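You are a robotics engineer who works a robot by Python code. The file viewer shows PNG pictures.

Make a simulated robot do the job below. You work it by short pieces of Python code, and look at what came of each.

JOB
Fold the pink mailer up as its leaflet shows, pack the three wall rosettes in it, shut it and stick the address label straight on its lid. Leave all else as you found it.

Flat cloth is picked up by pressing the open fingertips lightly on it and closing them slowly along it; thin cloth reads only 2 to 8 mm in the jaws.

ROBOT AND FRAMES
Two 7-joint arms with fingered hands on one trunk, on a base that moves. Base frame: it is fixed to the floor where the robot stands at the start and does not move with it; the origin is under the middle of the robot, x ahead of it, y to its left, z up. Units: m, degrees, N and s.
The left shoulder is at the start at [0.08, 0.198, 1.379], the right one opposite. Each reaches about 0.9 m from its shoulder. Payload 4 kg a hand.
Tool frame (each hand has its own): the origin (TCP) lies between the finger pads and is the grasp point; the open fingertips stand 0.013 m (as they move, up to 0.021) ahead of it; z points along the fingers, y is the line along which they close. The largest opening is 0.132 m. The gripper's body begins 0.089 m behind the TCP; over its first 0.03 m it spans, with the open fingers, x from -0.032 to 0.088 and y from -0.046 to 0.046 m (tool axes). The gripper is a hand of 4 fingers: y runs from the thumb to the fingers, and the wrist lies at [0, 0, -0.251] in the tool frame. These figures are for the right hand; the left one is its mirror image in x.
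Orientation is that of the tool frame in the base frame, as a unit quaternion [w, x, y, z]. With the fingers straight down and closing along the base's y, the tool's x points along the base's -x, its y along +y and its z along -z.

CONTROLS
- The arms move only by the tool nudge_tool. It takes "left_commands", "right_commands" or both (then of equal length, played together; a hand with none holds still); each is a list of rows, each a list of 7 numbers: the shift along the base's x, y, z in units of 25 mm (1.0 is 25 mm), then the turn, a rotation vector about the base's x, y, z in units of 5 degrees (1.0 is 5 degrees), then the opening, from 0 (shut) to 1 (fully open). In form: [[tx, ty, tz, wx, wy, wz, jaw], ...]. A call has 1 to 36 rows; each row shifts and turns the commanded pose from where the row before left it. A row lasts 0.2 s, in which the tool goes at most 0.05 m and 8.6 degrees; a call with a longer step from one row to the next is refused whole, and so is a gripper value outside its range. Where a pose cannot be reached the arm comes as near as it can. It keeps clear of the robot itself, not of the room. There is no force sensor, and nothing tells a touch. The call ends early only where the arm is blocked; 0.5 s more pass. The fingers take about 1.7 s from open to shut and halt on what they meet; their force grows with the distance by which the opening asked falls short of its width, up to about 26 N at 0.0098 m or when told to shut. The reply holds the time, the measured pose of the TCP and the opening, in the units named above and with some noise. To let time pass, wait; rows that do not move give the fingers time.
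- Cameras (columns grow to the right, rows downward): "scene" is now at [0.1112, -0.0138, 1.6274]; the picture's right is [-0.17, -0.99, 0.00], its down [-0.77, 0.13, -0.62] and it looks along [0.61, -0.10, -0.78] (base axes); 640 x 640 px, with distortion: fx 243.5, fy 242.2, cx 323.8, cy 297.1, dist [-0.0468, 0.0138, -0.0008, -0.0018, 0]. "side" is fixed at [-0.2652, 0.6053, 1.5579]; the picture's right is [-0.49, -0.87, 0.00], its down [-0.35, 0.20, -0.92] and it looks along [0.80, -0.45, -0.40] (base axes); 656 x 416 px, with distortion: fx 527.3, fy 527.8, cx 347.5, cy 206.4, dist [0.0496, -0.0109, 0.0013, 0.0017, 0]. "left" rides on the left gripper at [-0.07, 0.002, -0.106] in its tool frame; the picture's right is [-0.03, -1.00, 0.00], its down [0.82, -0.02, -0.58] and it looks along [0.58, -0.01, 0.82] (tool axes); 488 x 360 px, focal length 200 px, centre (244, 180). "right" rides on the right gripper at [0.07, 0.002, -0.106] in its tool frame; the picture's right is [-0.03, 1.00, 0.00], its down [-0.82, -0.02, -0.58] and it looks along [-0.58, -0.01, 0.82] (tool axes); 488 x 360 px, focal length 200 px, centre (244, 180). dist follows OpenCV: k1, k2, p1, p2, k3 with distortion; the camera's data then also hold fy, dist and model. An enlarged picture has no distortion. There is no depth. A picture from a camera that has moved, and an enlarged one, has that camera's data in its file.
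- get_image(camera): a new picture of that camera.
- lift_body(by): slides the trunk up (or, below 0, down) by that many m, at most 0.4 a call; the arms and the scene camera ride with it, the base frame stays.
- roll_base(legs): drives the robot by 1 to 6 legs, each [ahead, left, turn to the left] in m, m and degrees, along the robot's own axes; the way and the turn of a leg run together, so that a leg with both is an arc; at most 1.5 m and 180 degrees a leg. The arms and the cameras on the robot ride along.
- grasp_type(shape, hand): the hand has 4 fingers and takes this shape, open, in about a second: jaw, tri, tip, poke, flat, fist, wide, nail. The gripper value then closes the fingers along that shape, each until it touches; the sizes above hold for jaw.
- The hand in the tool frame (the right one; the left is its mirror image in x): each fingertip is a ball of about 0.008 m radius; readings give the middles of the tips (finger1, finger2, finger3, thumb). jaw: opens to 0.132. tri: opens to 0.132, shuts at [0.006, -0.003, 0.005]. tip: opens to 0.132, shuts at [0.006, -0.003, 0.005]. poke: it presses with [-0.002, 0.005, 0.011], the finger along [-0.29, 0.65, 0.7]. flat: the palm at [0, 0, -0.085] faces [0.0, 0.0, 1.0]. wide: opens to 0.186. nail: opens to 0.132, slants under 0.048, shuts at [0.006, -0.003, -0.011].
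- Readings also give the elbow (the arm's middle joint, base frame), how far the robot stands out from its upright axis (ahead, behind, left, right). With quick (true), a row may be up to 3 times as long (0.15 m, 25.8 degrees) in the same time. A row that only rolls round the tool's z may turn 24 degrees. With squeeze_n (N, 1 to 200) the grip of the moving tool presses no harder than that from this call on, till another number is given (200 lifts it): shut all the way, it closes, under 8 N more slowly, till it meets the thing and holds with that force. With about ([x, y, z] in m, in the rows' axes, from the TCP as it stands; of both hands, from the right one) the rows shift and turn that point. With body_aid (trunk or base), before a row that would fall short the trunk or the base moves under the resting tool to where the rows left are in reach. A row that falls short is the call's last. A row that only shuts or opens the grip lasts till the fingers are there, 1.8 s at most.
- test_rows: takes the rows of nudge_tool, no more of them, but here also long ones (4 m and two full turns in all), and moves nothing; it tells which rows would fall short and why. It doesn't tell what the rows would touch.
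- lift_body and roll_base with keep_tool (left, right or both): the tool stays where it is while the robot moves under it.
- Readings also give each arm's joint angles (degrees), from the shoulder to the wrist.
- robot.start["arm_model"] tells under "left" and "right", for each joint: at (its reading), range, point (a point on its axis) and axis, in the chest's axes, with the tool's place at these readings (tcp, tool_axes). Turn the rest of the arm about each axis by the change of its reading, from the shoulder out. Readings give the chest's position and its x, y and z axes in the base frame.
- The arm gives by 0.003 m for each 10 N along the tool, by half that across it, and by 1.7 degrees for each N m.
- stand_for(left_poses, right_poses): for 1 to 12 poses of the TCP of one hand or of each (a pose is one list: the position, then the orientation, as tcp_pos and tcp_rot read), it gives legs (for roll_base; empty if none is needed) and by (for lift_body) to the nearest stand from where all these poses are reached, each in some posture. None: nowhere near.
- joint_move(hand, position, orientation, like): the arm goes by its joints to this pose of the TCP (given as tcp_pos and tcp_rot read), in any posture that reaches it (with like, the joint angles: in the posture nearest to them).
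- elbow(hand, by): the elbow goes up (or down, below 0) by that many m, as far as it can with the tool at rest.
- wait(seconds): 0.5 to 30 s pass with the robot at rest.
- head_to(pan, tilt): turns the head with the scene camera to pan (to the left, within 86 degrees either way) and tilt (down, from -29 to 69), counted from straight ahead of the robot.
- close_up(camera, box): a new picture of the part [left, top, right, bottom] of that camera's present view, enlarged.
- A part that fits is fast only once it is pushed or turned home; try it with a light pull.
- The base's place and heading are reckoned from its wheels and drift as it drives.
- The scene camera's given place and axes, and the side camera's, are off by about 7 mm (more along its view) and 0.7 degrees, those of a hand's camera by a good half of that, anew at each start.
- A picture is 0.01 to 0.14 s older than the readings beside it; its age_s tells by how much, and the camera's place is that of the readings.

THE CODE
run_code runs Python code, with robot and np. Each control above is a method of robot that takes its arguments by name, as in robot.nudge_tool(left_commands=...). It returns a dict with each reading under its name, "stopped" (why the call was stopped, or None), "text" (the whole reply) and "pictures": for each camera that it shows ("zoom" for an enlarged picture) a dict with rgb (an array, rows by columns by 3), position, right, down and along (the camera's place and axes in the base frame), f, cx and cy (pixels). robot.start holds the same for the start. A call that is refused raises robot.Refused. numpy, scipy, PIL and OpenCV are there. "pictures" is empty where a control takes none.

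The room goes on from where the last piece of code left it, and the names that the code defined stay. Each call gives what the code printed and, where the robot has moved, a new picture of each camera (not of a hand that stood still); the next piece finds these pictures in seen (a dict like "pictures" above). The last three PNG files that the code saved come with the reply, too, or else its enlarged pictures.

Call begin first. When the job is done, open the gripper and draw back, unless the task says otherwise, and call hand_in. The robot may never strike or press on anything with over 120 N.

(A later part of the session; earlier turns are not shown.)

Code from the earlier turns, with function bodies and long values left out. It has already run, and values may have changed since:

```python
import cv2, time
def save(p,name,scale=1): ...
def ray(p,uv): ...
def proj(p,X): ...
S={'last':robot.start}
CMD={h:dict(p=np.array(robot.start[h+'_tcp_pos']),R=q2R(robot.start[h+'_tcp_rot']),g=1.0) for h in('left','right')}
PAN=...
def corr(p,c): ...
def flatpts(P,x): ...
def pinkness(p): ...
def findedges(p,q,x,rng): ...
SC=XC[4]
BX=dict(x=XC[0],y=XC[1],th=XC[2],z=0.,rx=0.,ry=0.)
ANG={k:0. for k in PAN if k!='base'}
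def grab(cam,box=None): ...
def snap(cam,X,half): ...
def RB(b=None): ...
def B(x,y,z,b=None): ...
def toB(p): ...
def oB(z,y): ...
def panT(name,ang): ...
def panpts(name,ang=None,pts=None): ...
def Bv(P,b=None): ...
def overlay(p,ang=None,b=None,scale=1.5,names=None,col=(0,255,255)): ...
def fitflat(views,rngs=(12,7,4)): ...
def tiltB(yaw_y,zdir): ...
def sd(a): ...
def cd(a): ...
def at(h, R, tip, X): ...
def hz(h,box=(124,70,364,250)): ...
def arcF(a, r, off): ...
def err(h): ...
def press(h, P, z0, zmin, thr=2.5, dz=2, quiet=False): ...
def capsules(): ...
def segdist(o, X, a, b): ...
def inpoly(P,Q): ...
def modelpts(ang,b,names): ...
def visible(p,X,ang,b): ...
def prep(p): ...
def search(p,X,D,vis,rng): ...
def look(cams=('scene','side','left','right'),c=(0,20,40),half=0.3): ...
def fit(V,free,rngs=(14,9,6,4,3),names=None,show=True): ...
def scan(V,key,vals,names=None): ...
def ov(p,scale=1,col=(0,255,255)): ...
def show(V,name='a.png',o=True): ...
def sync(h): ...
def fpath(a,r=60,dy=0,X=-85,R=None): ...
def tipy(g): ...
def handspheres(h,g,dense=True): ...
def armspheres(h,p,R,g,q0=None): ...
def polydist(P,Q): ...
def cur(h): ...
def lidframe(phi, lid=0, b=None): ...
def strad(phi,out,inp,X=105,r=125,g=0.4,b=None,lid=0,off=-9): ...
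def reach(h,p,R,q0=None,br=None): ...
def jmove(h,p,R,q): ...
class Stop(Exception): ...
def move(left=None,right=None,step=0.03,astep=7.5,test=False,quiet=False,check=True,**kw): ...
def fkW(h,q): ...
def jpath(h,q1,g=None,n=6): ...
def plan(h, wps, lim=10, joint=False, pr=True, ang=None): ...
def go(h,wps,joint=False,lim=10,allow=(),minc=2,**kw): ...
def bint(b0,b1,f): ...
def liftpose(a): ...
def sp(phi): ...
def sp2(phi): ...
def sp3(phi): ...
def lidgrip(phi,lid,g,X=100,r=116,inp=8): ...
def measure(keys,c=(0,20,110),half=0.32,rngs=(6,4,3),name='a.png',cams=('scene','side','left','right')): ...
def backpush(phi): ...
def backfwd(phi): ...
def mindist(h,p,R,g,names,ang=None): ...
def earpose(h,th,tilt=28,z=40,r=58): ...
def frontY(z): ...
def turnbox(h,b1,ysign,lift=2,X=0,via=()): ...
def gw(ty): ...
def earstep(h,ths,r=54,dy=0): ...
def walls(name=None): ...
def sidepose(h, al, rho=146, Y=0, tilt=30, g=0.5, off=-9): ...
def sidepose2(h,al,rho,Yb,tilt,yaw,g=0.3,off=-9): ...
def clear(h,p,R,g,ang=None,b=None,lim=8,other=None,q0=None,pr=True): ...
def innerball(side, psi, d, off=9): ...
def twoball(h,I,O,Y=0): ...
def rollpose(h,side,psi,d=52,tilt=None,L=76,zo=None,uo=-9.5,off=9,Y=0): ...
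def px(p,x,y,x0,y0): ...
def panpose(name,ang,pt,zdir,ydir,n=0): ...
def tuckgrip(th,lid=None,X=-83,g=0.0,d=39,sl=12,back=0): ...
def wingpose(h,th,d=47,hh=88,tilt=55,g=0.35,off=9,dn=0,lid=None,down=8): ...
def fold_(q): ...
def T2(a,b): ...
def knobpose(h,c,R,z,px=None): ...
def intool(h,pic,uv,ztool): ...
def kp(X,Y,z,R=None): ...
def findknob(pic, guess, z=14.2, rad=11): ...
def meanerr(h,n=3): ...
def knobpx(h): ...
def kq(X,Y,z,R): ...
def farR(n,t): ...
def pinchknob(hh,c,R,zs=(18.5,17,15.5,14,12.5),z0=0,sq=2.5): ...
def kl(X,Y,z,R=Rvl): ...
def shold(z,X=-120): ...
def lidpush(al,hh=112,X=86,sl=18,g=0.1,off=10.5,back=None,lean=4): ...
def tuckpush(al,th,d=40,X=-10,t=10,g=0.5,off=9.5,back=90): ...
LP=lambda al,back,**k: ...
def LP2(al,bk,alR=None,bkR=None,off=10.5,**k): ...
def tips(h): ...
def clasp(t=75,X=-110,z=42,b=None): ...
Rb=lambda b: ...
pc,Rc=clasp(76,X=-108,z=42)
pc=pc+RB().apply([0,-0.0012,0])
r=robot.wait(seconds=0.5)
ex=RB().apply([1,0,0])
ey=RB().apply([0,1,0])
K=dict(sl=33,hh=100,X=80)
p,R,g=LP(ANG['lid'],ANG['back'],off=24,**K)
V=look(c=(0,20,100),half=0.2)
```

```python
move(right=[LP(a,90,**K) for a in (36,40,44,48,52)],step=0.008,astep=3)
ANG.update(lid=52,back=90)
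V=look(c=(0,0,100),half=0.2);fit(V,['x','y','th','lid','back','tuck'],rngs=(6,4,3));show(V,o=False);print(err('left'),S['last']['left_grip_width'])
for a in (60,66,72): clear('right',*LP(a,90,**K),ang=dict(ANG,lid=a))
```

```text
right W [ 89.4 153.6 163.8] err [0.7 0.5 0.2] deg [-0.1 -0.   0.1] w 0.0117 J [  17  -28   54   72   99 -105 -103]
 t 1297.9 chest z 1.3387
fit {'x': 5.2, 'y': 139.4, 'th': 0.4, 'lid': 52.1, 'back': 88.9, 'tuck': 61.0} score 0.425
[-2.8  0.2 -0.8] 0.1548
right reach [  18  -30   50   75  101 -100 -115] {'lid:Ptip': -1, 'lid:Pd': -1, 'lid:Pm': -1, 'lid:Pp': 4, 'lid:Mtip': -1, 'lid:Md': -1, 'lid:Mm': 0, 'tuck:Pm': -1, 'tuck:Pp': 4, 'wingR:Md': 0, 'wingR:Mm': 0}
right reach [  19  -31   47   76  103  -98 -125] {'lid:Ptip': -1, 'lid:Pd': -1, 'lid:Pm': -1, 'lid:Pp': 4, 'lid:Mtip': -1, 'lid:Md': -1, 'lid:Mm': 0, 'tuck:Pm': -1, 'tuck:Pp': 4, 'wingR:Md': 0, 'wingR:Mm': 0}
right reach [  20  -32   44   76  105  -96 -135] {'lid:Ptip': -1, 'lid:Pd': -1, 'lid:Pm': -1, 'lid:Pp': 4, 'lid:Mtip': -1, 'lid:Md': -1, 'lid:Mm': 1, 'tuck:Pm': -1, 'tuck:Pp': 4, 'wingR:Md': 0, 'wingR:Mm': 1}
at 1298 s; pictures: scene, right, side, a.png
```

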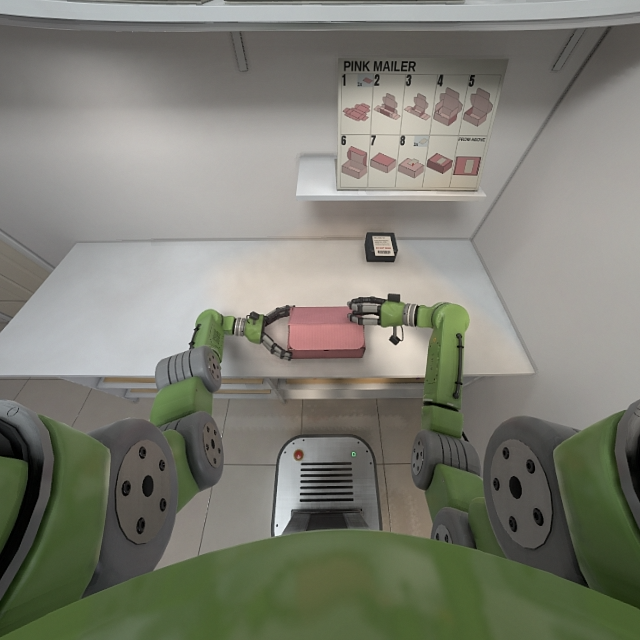

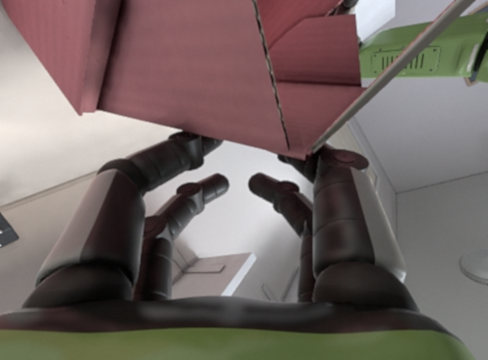

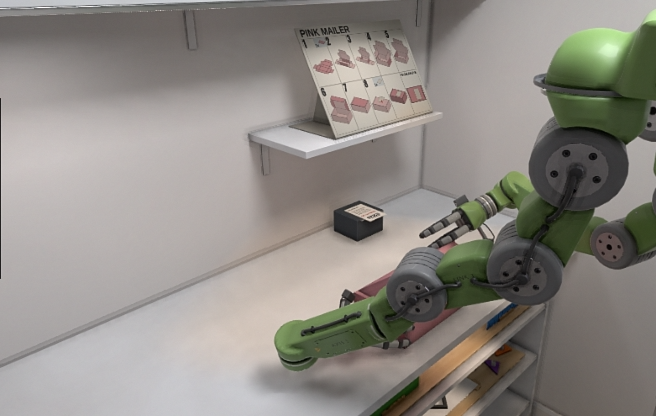

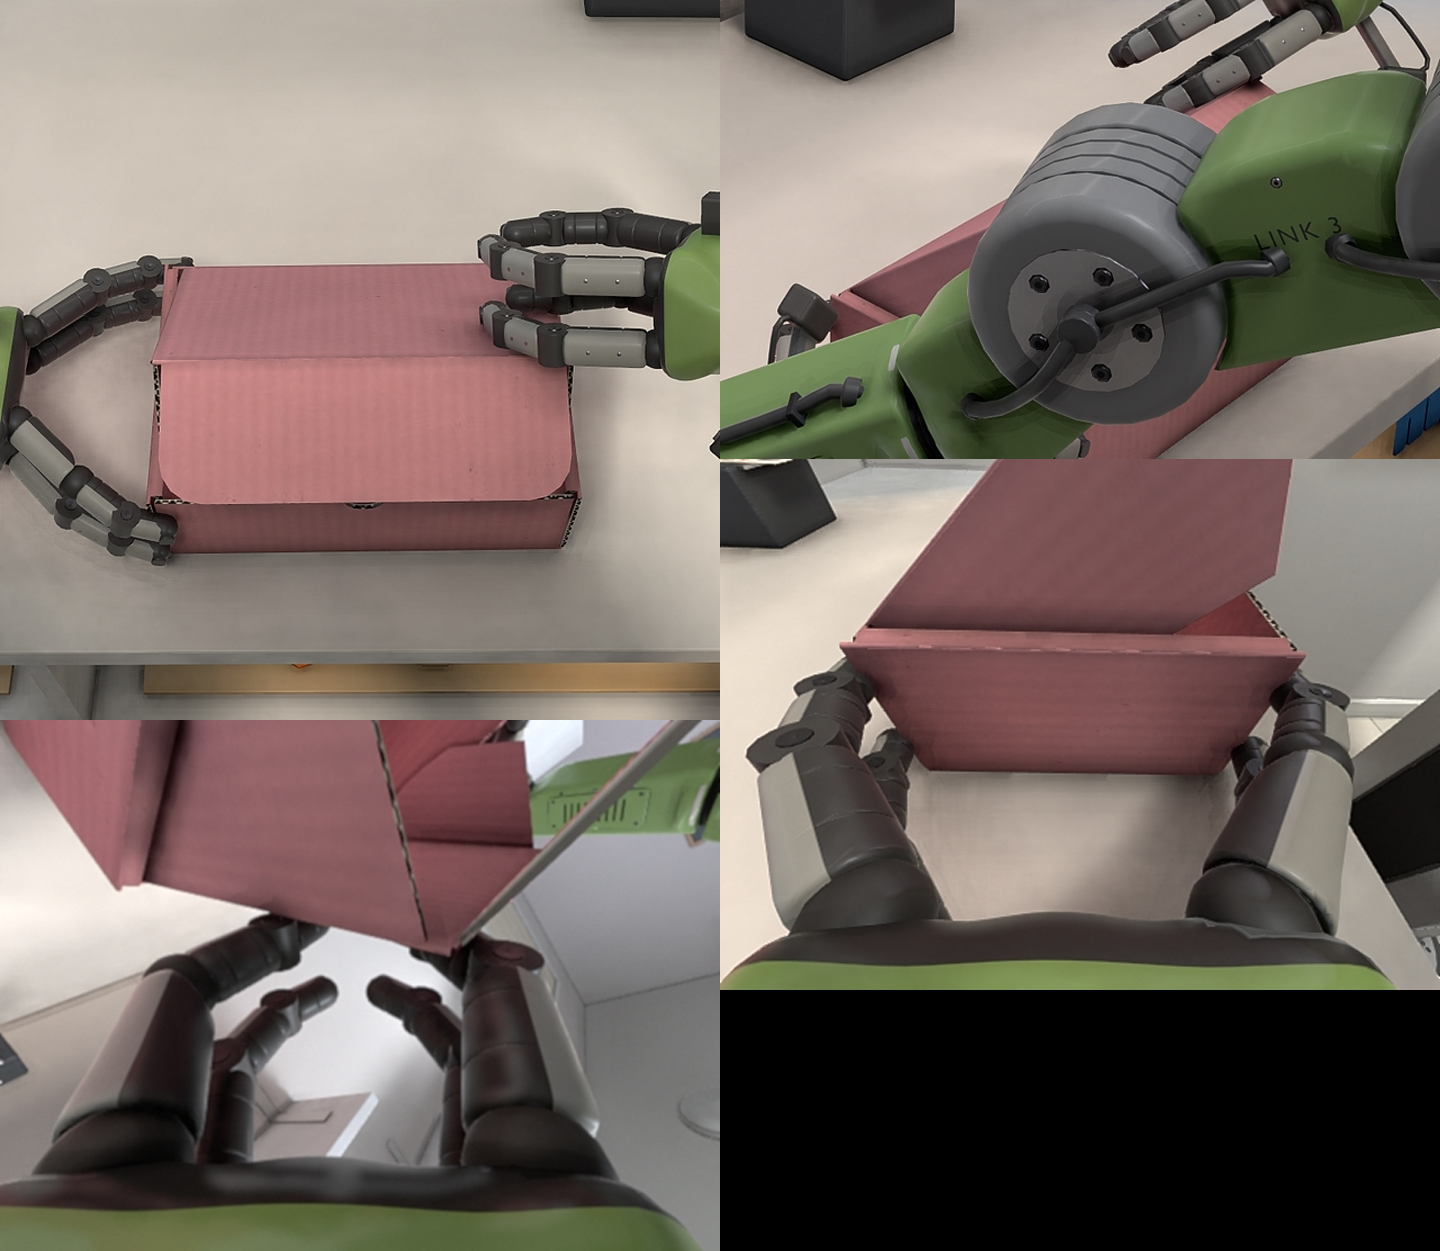

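```python
move(right=[LP(a,90,**K) for a in (57,62,67,72)],step=0.008,astep=3)
ANG.update(lid=72,back=90)
V=look(c=(0,0,100),half=0.2);fit(V,['x','y','th','lid','back','tuck'],rngs=(6,4,3));show(V,'b.png',o=False);print(err('left'),S['last']['left_grip_width'])
move(right=[LP(a,90,**K) for a in (65,58,51,44,36)],step=0.012,astep=4)
V=look(c=(0,0,100),half=0.2);scan(V,'lid',np.arange(36,74,2));fit(V,['x','y','th','lid','back','tuck'],rngs=(6,4,3));show(V)
```

```text
right W [ 89.5 127.4 138. ] err [ 1.1 -0.4  1. ] deg [-0.1 -0.  -0.3] w 0.0123 J [  20  -32   44   77  106  -96 -134]
 t 1299.9 chest z 1.3387
fit {'x': 5.6, 'y': 140.0, 'th': 0.0, 'lid': 71.6, 'back': 89.5, 'tuck': 57.7} score 0.441
[-2.8  0.2 -0.9] 0.1553
right W [ 90.1 179.5 179.2] err [1.4 0.2 1.7] deg [-0.1 -0.1 -0.2] w 0.0124 J [  14  -19   60   60   98 -113  -82]
 t 1302.4 chest z 1.3443
fit {'x': 5.7, 'y': 140.8, 'th': 0.5, 'lid': 48.2, 'back': 88.0, 'tuck': 60.5} score 0.458
at 1302 s; pictures: scene, right, side, b.png, a.png
```

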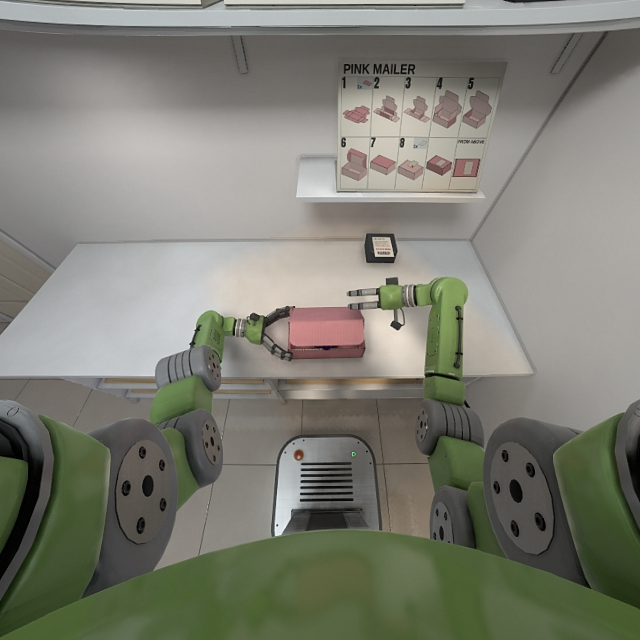

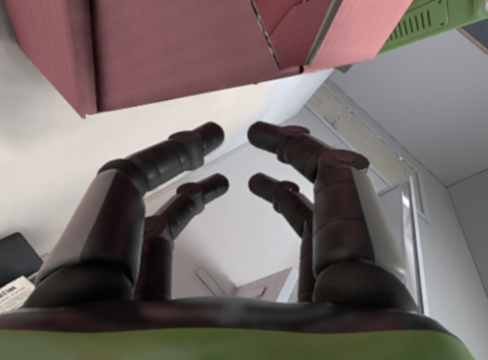

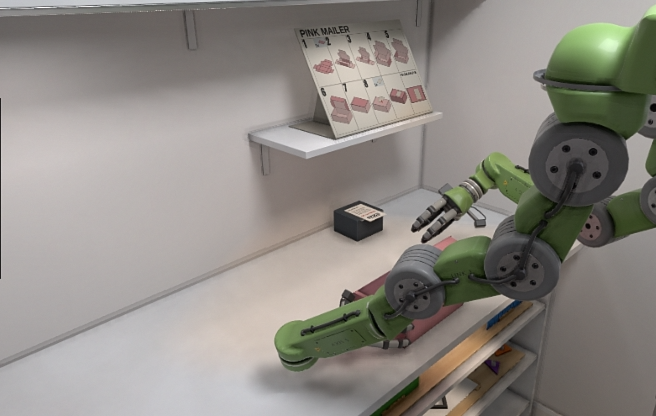

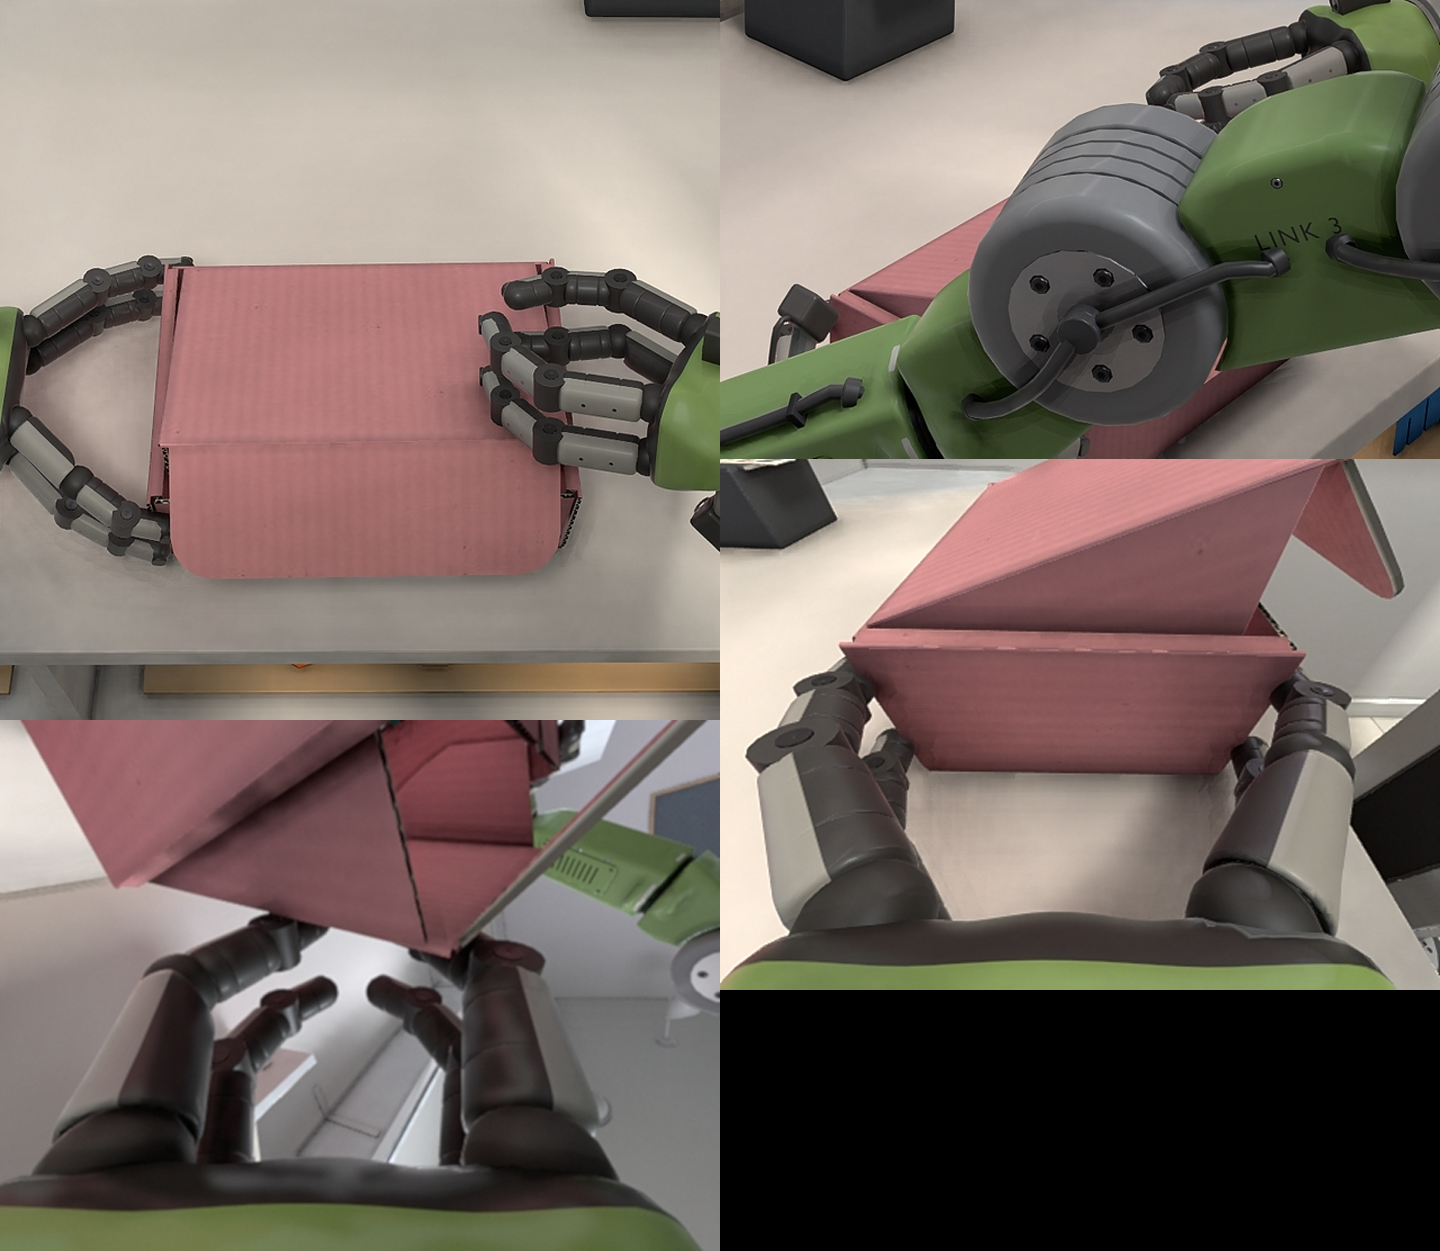

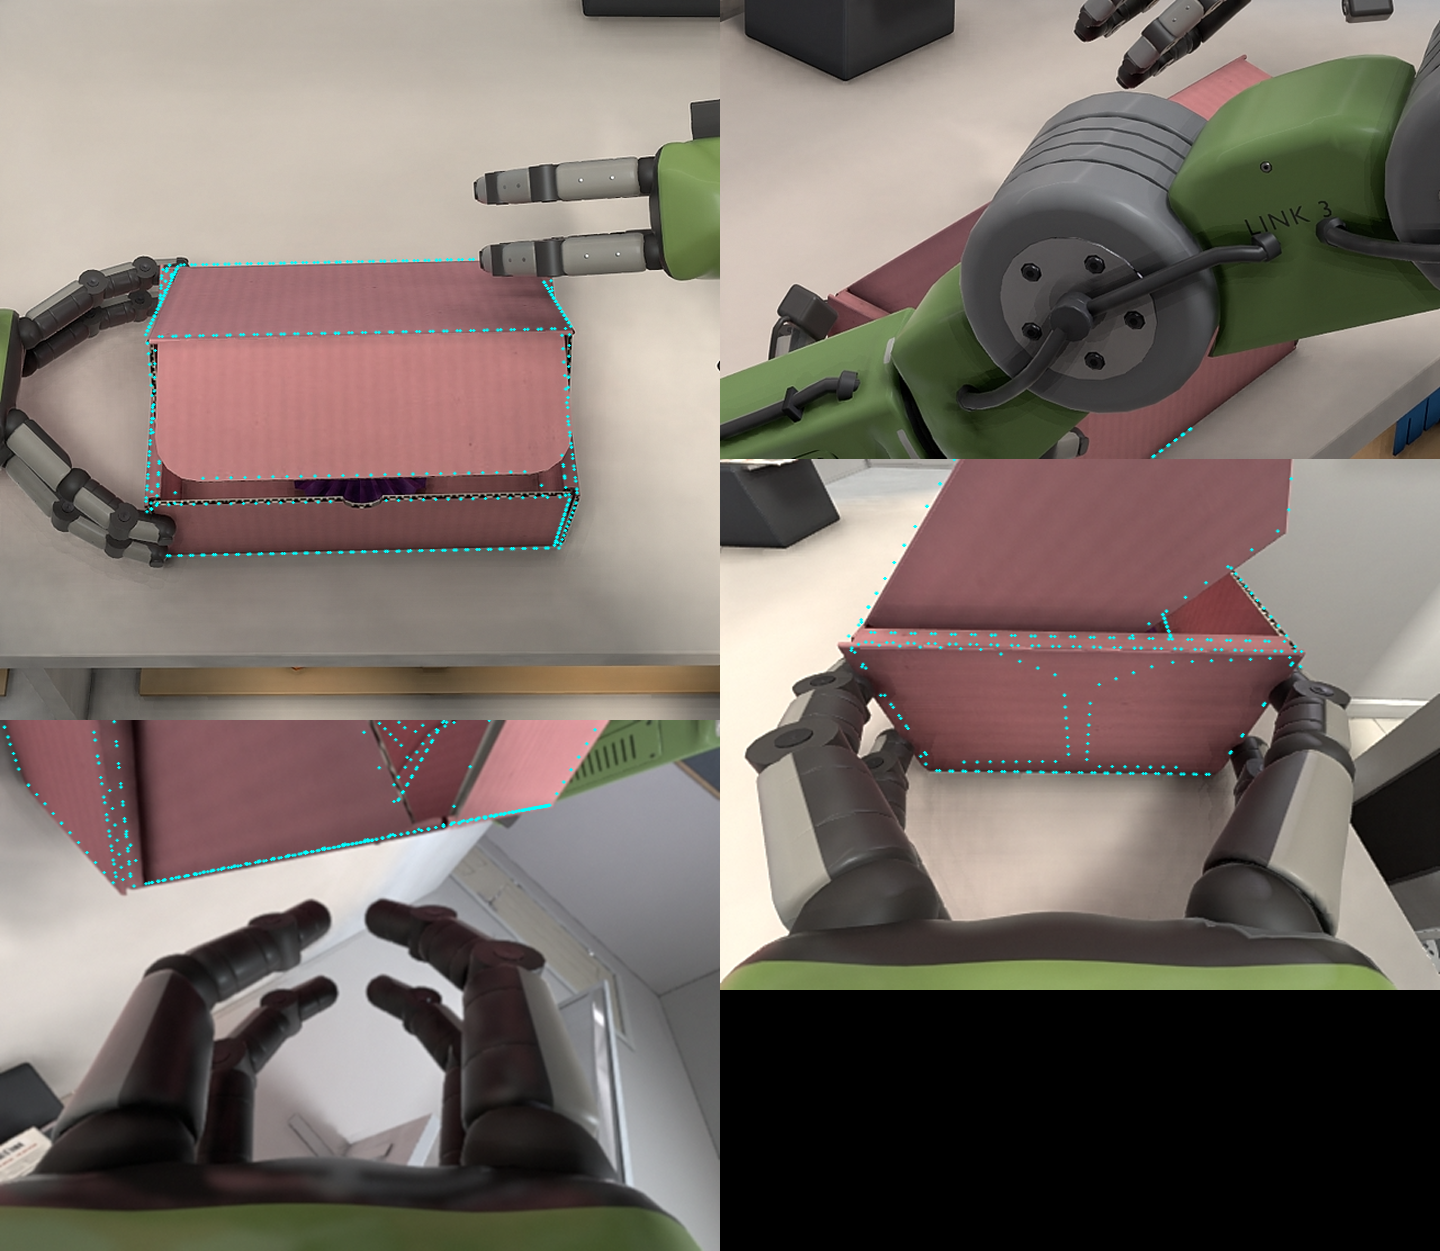

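```python
def TP(al,th,d=None,X=0,off=9.5,back=89,t=10):
    if d is None: d=46-8*np.radians(max(0,al+th-108))
    return tuckpush(al,th,d=d,X=X,t=t,g=0.5,off=off,back=back)
p0=CMD['right']['p'];P=TP(48,60.5,off=40,back=88)
w=[(p0+np.array([0,0,0.03])+ex*0.04,None,0.1),(B(110,-10,225),oB([-0.45,0.05,-0.9],[-0.6,-0.8,0]),0.3),P]
plan('right',w,lim=15,joint=False);print(S['worst'])
for a in ((48,60),(52,76),(57,85),(57,108),(69,108)): clear('right',*TP(*a),ang=dict(ANG,lid=a[0],tuck=a[1],back=89))
print(np.degrees((CMD['right']['R'].inv()*w[1][1]).magnitude()),np.degrees((P[1].inv()*w[1][1]).magnitude()),RB().inv().apply(CMD['right']['R'].as_matrix().T))
```

```text
plan right [ -37  -41   91   70   52 -145    2] {'lid:Mtip': 13, 'tuck:Mtip': 15}
{'lid:Mtip': 13, 'tuck:Mtip': 15}
right reach [ -36  -44   93   65   42 -132   -8] {'tuck:Ptip': 1, 'tuck:Pd': 6, 'tuck:Mtip': 1, 'tuck:Md': 6}
right reach [ -36  -44   89   65   40 -128  -10] {'tuck:Ptip': 1, 'tuck:Pd': 5, 'tuck:Mtip': 1, 'tuck:Md': 5}
right reach [ -37  -43   85   66   38 -125  -12] {'tuck:Ptip': 1, 'tuck:Pd': 4, 'tuck:Mtip': 1, 'tuck:Md': 4}
right reach [ -35  -39   83   64   37 -124  -14] {'tuck:Ptip': 1, 'tuck:Pd': 3, 'tuck:Mtip': 1, 'tuck:Md': 3}
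right reach [ -36  -39   78   66   34 -119  -16] {'lid:Pm': 8, 'lid:Mm': 8, 'tuck:Ptip': 0, 'tuck:Pd': 2, 'tuck:Pm': 5, 'tuck:Mtip': 0, 'tuck:Md': 2, 'tuck:Mm': 5}
47.08460916258716 59.63137032250018 [[ 0.0526 -0.8297 -0.5557]
 [-0.5481 -0.4891  0.6785]
 [-0.8348  0.2689 -0.4805]]
at 1302 s; pictures: none, as the robot has not moved
```

```python
XT=-12
move(left=[(None,None,0.6)],squeeze_n=20)
P=TP(48,60.5,off=30,back=88,X=XT)
w=[(p0+np.array([0,0,0.03])+ex*0.04,None,0.1),(B(110,-10,228),oB([-0.45,0.05,-0.9],[-0.6,-0.8,0]),0.3),(B(40,-70,225),P[1],0.5),P]
go('right',w)
V=look(c=(0,-40,140),half=0.2);fit(V,['x','y','th','lid','back','tuck'],rngs=(6,4,3));show(V)
```

```text
left W [-109.9  141.3   40.9] err [-3.2  0.7 -0.9] deg [-0.  -0.   0.1] w 0.1543 J [  22   16   34    6  109 -123    4]
 t 1303.0 chest z 1.3443
right W [ -5.2  42.4 200.3] err [0.3 2.2 0.6] deg [ 0.2 -0.3  0. ] w 0.0658 J [ -38  -37   87   70   52 -146    3]
 t 1307.5 chest z 1.3419
fit {'x': 5.3, 'y': 142.4, 'th': 0.8, 'lid': 47.3, 'back': 89.0, 'tuck': 61.7} score 0.47
at 1307 s; pictures: scene, right, side, a.png
```

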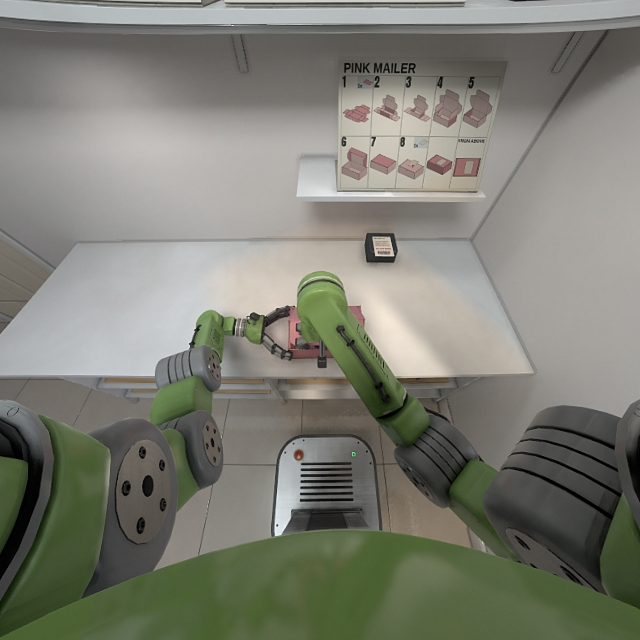

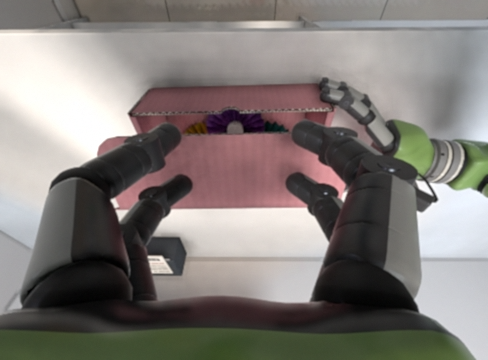

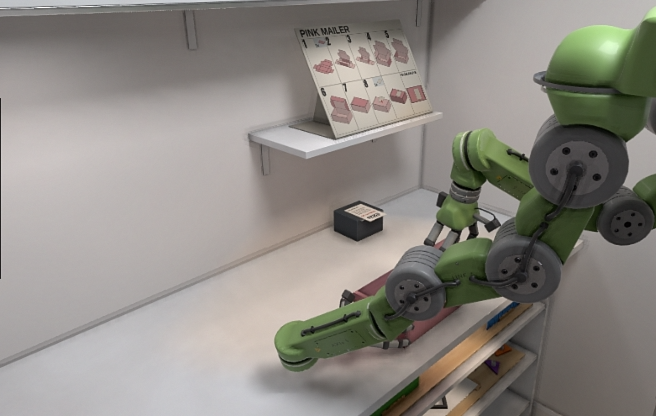

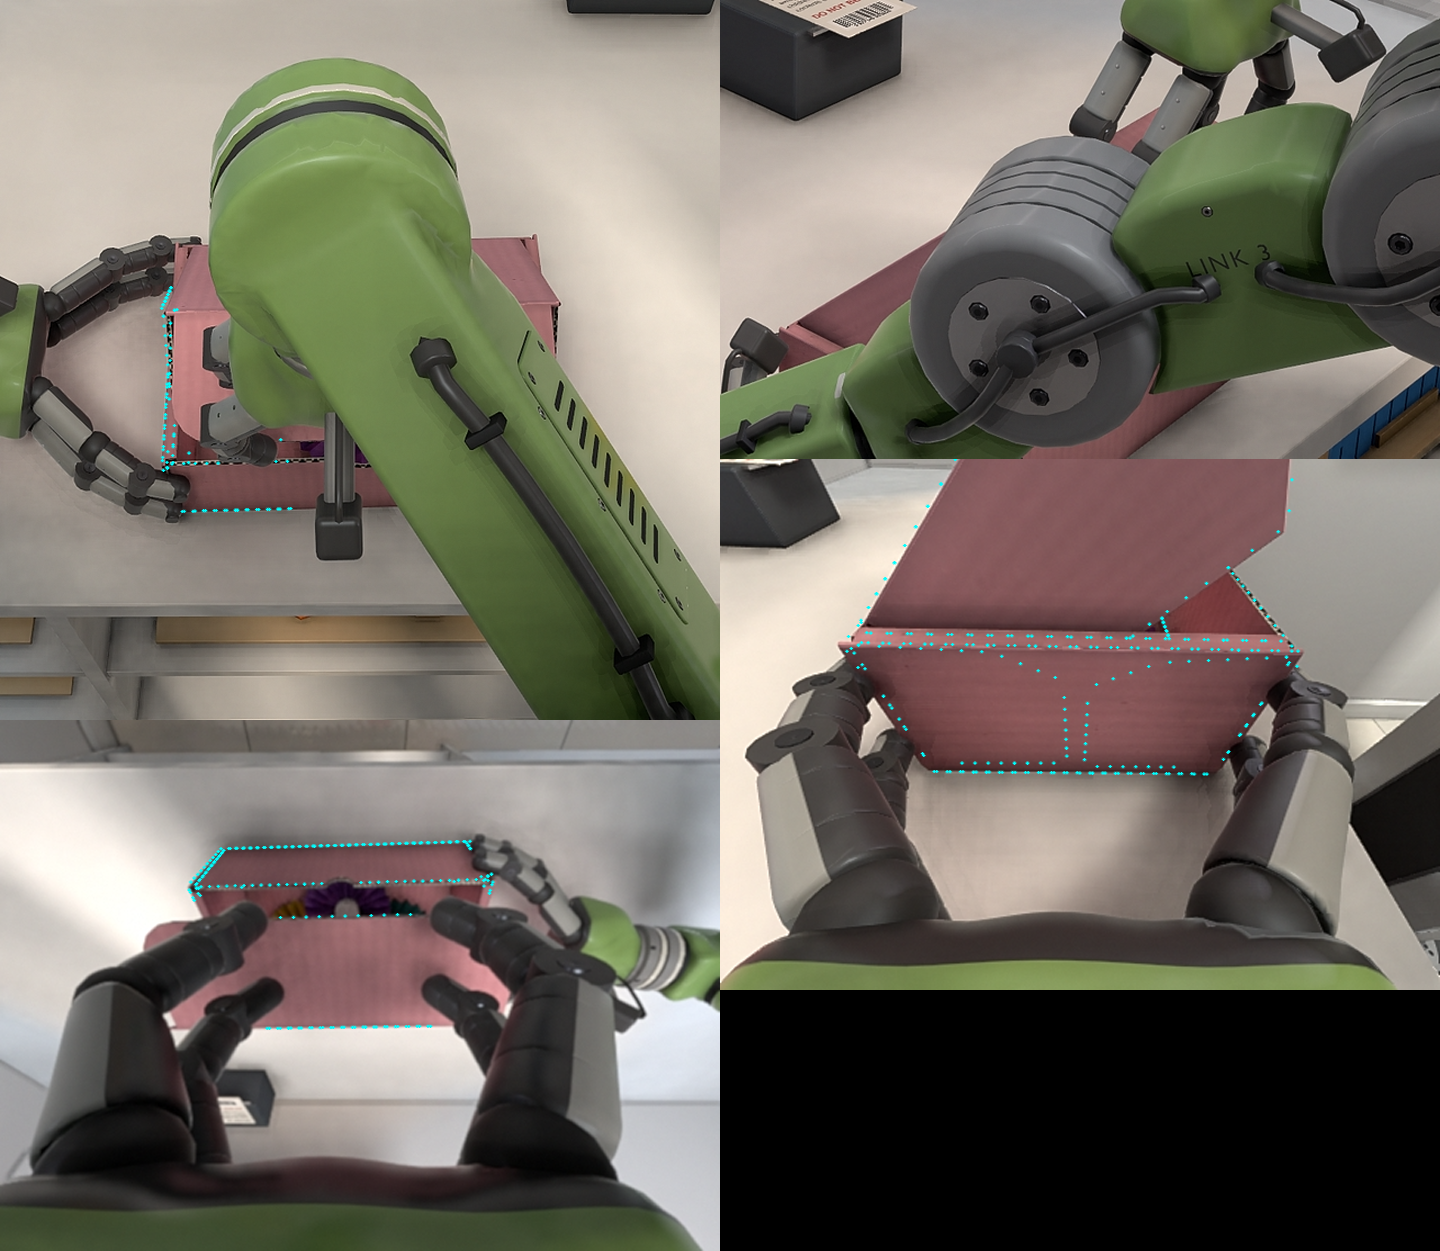

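```python
BX.update(y=141.5,th=0.5)
move(right=[TP(47.3,61.5,X=XT,off=10),TP(51,65,X=XT),TP(54,72,X=XT),TP(56,79,X=XT),TP(56.5,86,X=XT)],step=0.007,astep=3)
ANG.update(lid=56.5,tuck=86)
V=look(c=(0,-40,120),half=0.2);fit(V,['lid','tuck'],rngs=(14,9,6,4));fit(V,['x','y','th','lid','back','tuck'],rngs=(4,3));show(V);print(S['last']['left_grip_width'])
```

```text
right W [ -5.   41.5 139. ] err [ 0.9 -1.9  0.6] deg [ 0.3 -0.1  0.1] w 0.0664 J [ -38  -35   74   74   43 -134   -5]
 t 1310.2 chest z 1.3419
fit {'lid': 57.6, 'tuck': 87.6} score 0.441
fit {'x': 5.4, 'y': 143.2, 'th': 0.8, 'lid': 56.7, 'back': 90.1, 'tuck': 87.4} score 0.474
0.1535
at 1310 s; pictures: scene, right, side, a.png
```

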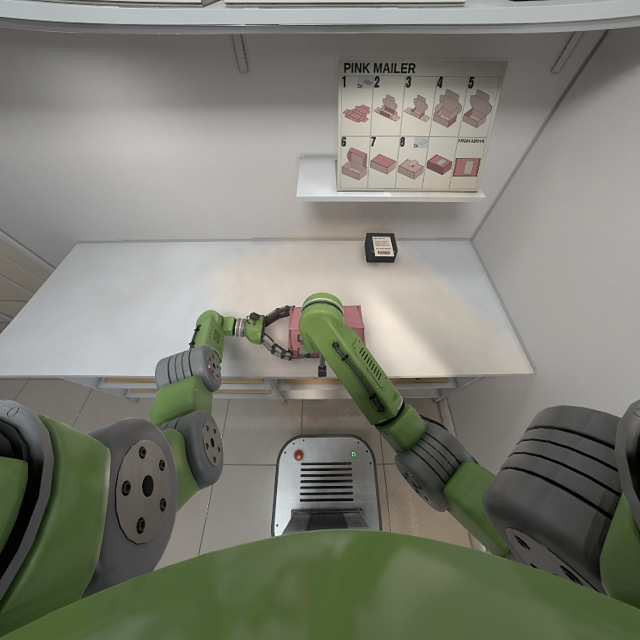

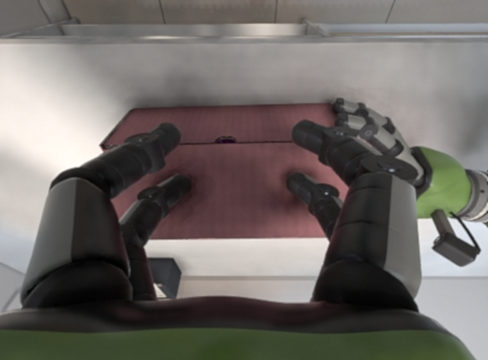

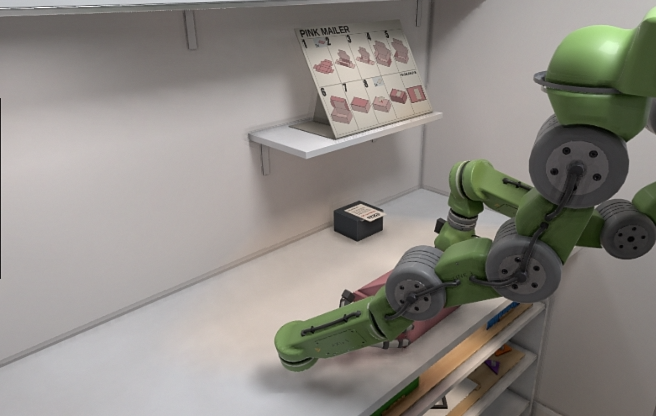

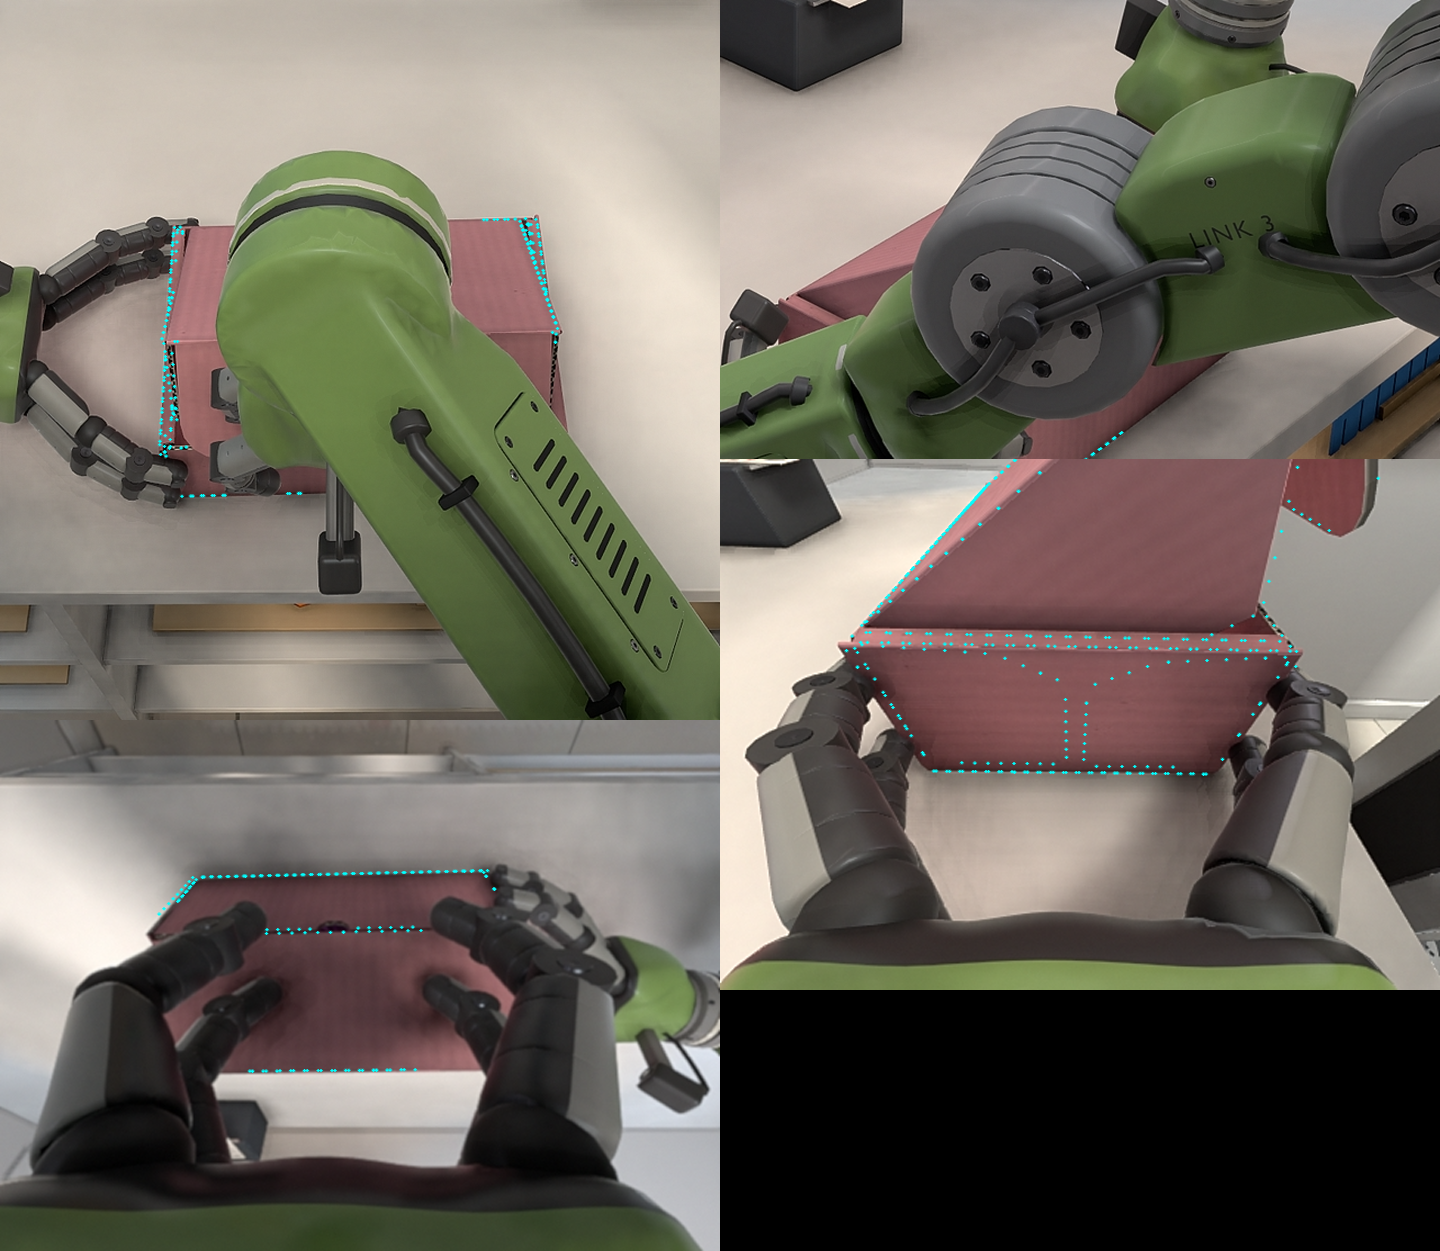

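```python
def tipinfo(a=None):
    a=dict(ANG,**(a or {}));Rm,t=panT('tuck',a);pts=np.array(PAN['tuck'][1])*SC;ym=pts[:,1].max();T=Rm@np.array([0,ym,-1.25])+t
    Rm,t=panT('front',a);pts=np.array(PAN['front'][1])*SC;F=Rm@np.array([0,pts[:,1].min(),1.25])+t
    return np.round(T[1:],1),np.round(F[1:],1)
BX.update(y=141.5,th=0.5)
move(right=[TP(56.5,93,X=XT),TP(57,99,X=XT),TP(57.5,104,X=XT)],step=0.005,astep=3)
ANG.update(lid=57.5,tuck=105)
V=look(c=(0,-40,120),half=0.2);fit(V,['lid','tuck'],rngs=(9,6,4));fit(V,['x','y','th','lid','back','tuck','front'],rngs=(4,3));show(V);print(S['last']['left_grip_width'],tipinfo())
```

```text
right W [ -6.   51.7 130. ] err [-0.2 -1.5  0.6] deg [0.2 0.  0.1] w 0.0658 J [ -37  -32   72   73   42 -132   -8]
 t 1311.2 chest z 1.3419
fit {'lid': 57.6, 'tuck': 102.2} score 0.441
fit {'x': 5.6, 'y': 142.2, 'th': 0.9, 'lid': 60.0, 'back': 88.2, 'tuck': 99.7, 'front': 90.3} score 0.466
0.1536 (array([-76.9,  92.1]), array([-74.3,  76.8]))
at 1311 s; pictures: scene, right, side, a.png
```

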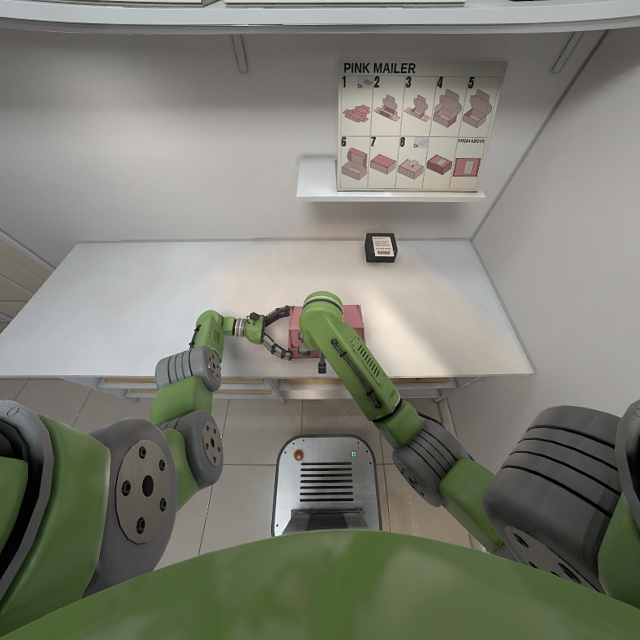

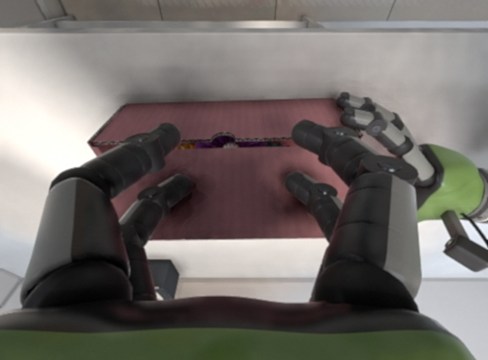

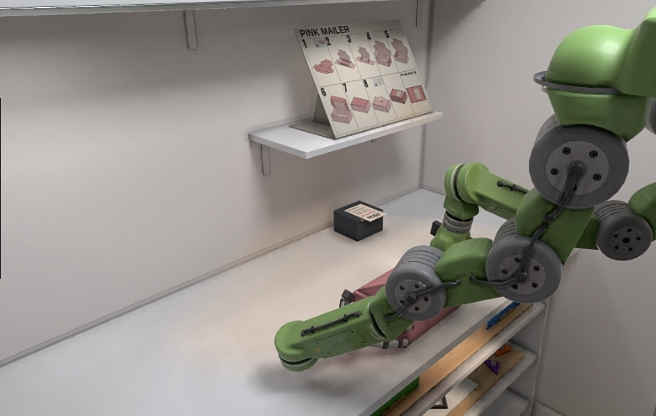

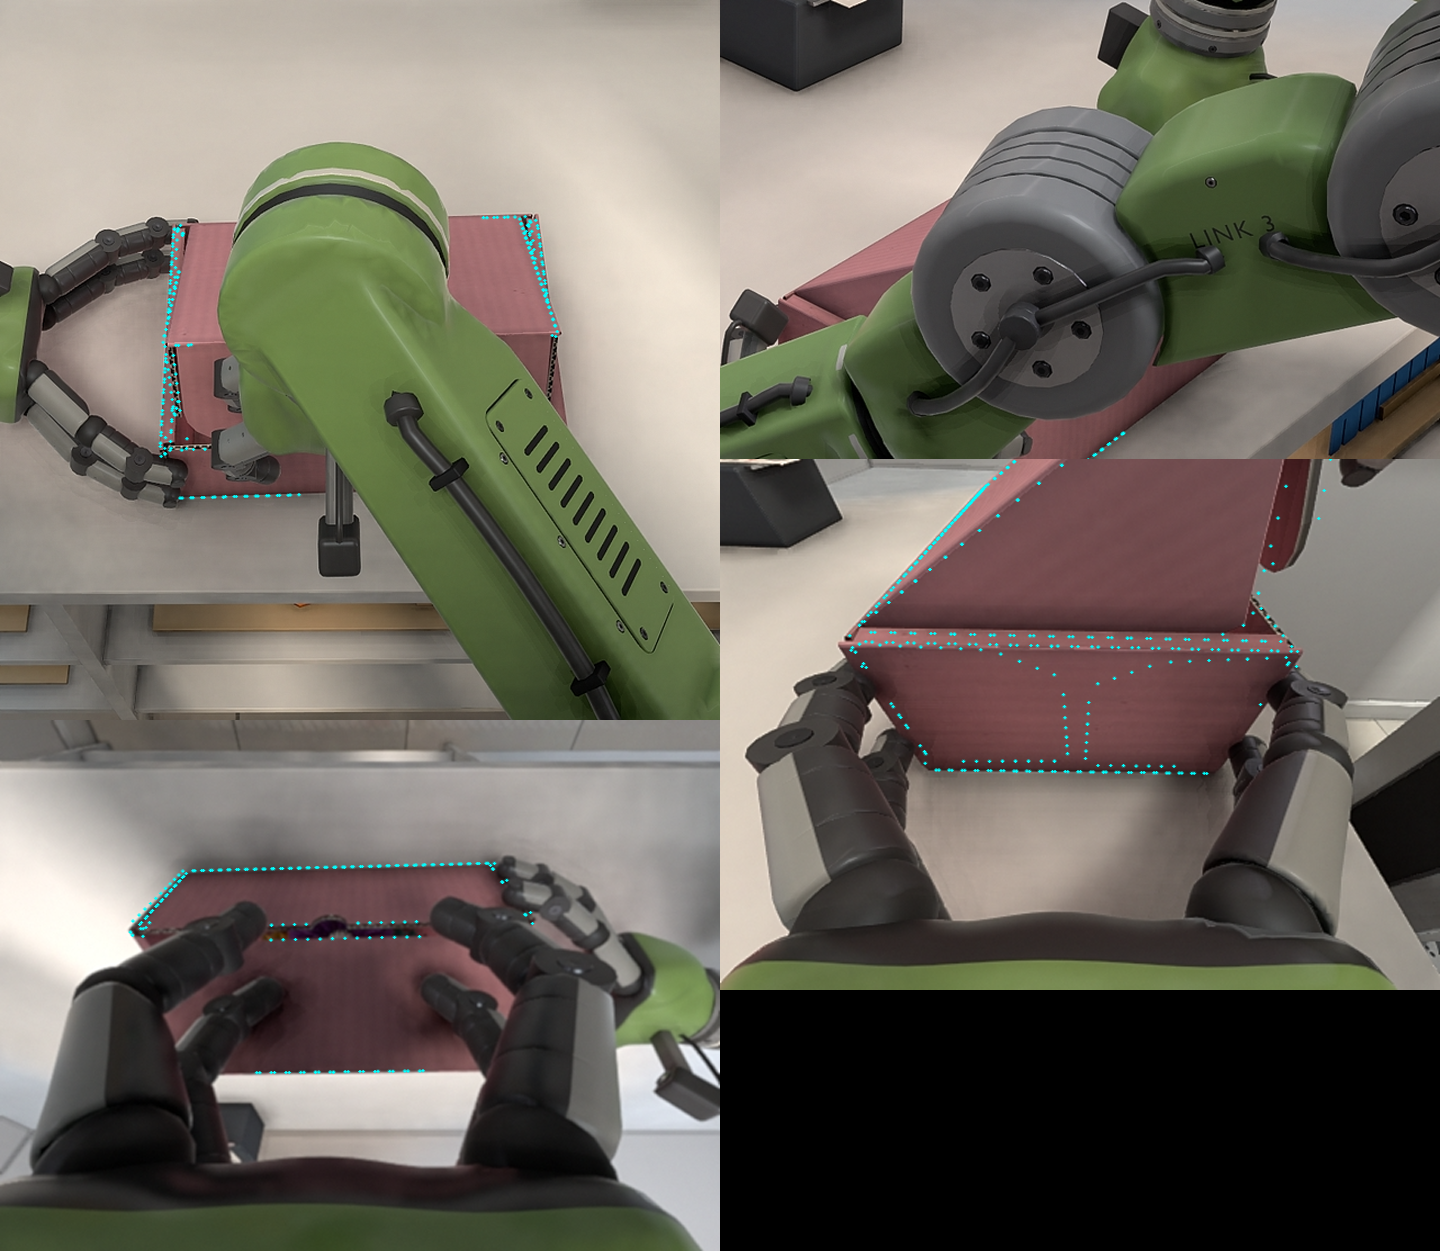

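```python
def gap(name='a.png'):
    z=grab('left',[320,0,440,140]);im=z['rgb'].copy()
    # overlay of grid lines in plane X=-102
    for Y in (-80,-74.3,-70):
        for zz in np.arange(70,130,2.0):
            u=proj(z,np.array([B(-102,Y,zz)]))[0];cv2.circle(im,(int(u[0]),int(u[1])),1,(0,255,255) if Y==-74.3 else (255,255,0),-1)
    for X in np.arange(-112,112,6.):
        u=proj(z,np.array([B(X,-74.3,77.5)]))[0];cv2.circle(im,(int(u[0]),int(u[1])),1,(0,255,0),-1)
    z2=grab('right',[150,90,330,200])
    s=im.shape[0]/z2['rgb'].shape[0]
    save(np.hstack([im,cv2.resize(z2['rgb'],(int(z2['rgb'].shape[1]*s),im.shape[0]))]),name);return z
z=gap();print(z['rgb'].shape)
```

```text
(360, 488, 3)
at 1311 s; pictures: a.png
```

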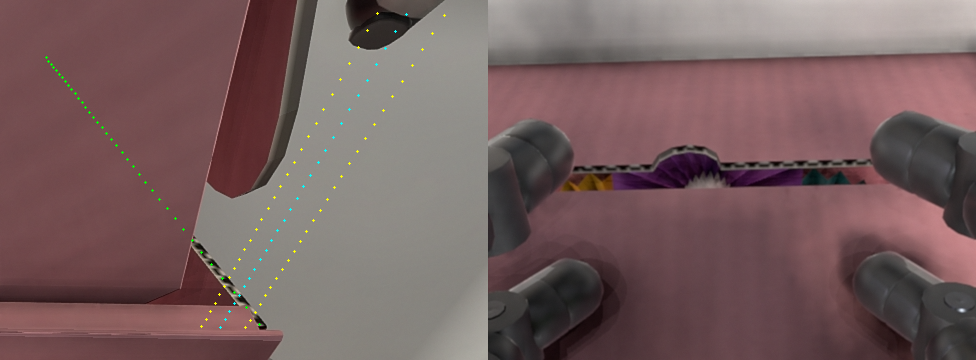

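```python
zl=grab('left',[320,0,440,140]);zr=grab('right',[150,90,330,200])
def yz(p,uv):
    o=np.array(p['position']);d=ray(p,uv);d=d[1] if isinstance(d,tuple) else d
    return toB(o)[1:],RB().inv().apply(np.array(d).ravel())[1:]
def x2(a,b):
    (o1,d1),(o2,d2)=a,b;t=np.linalg.solve(np.c_[d1,-d2],o2-o1);return np.round(o1+t[0]*d1,1)
print('tip',x2(yz(zl,(230,197)),yz(zr,(720-488,186))),x2(yz(zl,(208,183)),yz(zr,(720-488,186))))
print('wall inner',x2(yz(zl,(238,303)),yz(zr,(760-488,171))),'outer',x2(yz(zl,(248,303)),yz(zr,(760-488,163))))
print(yz(zl,(230,197)),yz(zr,(232,186)))
```

```text
tip [-74.8  90. ] [-74.2  89.2]
wall inner [-71.9  78.5] outer [-74.7  78.1]
(array([  1.6, 136.2]), array([-0.5112, -0.3091])) (array([-172.6,  223.8]), array([ 0.5892, -0.8059]))
at 1311 s; pictures: 2065_zoom.png, 2066_zoom.png
```

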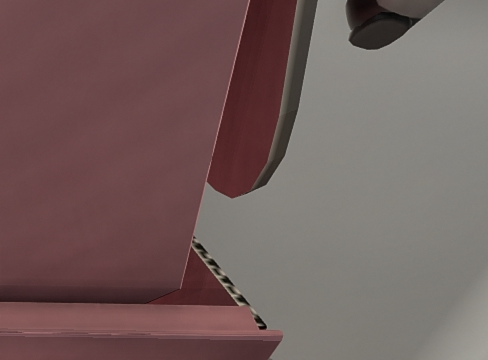

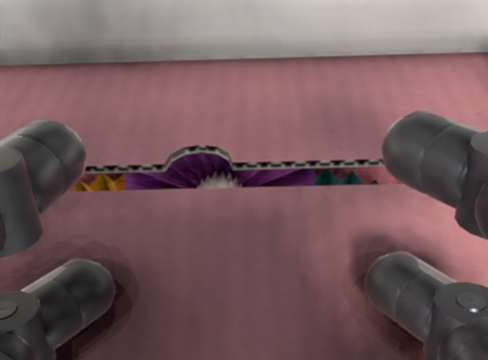

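```python
move(right=[TP(57.5,107,X=XT),TP(58,109.5,X=XT),TP(60,109.5,X=XT)],step=0.004,astep=3)
zl=grab('left',[320,0,440,140]);zr=grab('right',[150,90,330,200]);save(np.hstack([zl['rgb'],zr['rgb']]),'a.png')
```

```text
right W [ -5.5  54.1 124. ] err [-0.4 -1.3  1.7] deg [0.1 0.1 0.1] w 0.0659 J [ -37  -32   71   73   41 -130   -9]
 t 1312.2 chest z 1.3419
at 1312 s; pictures: scene, right, side, a.png
```

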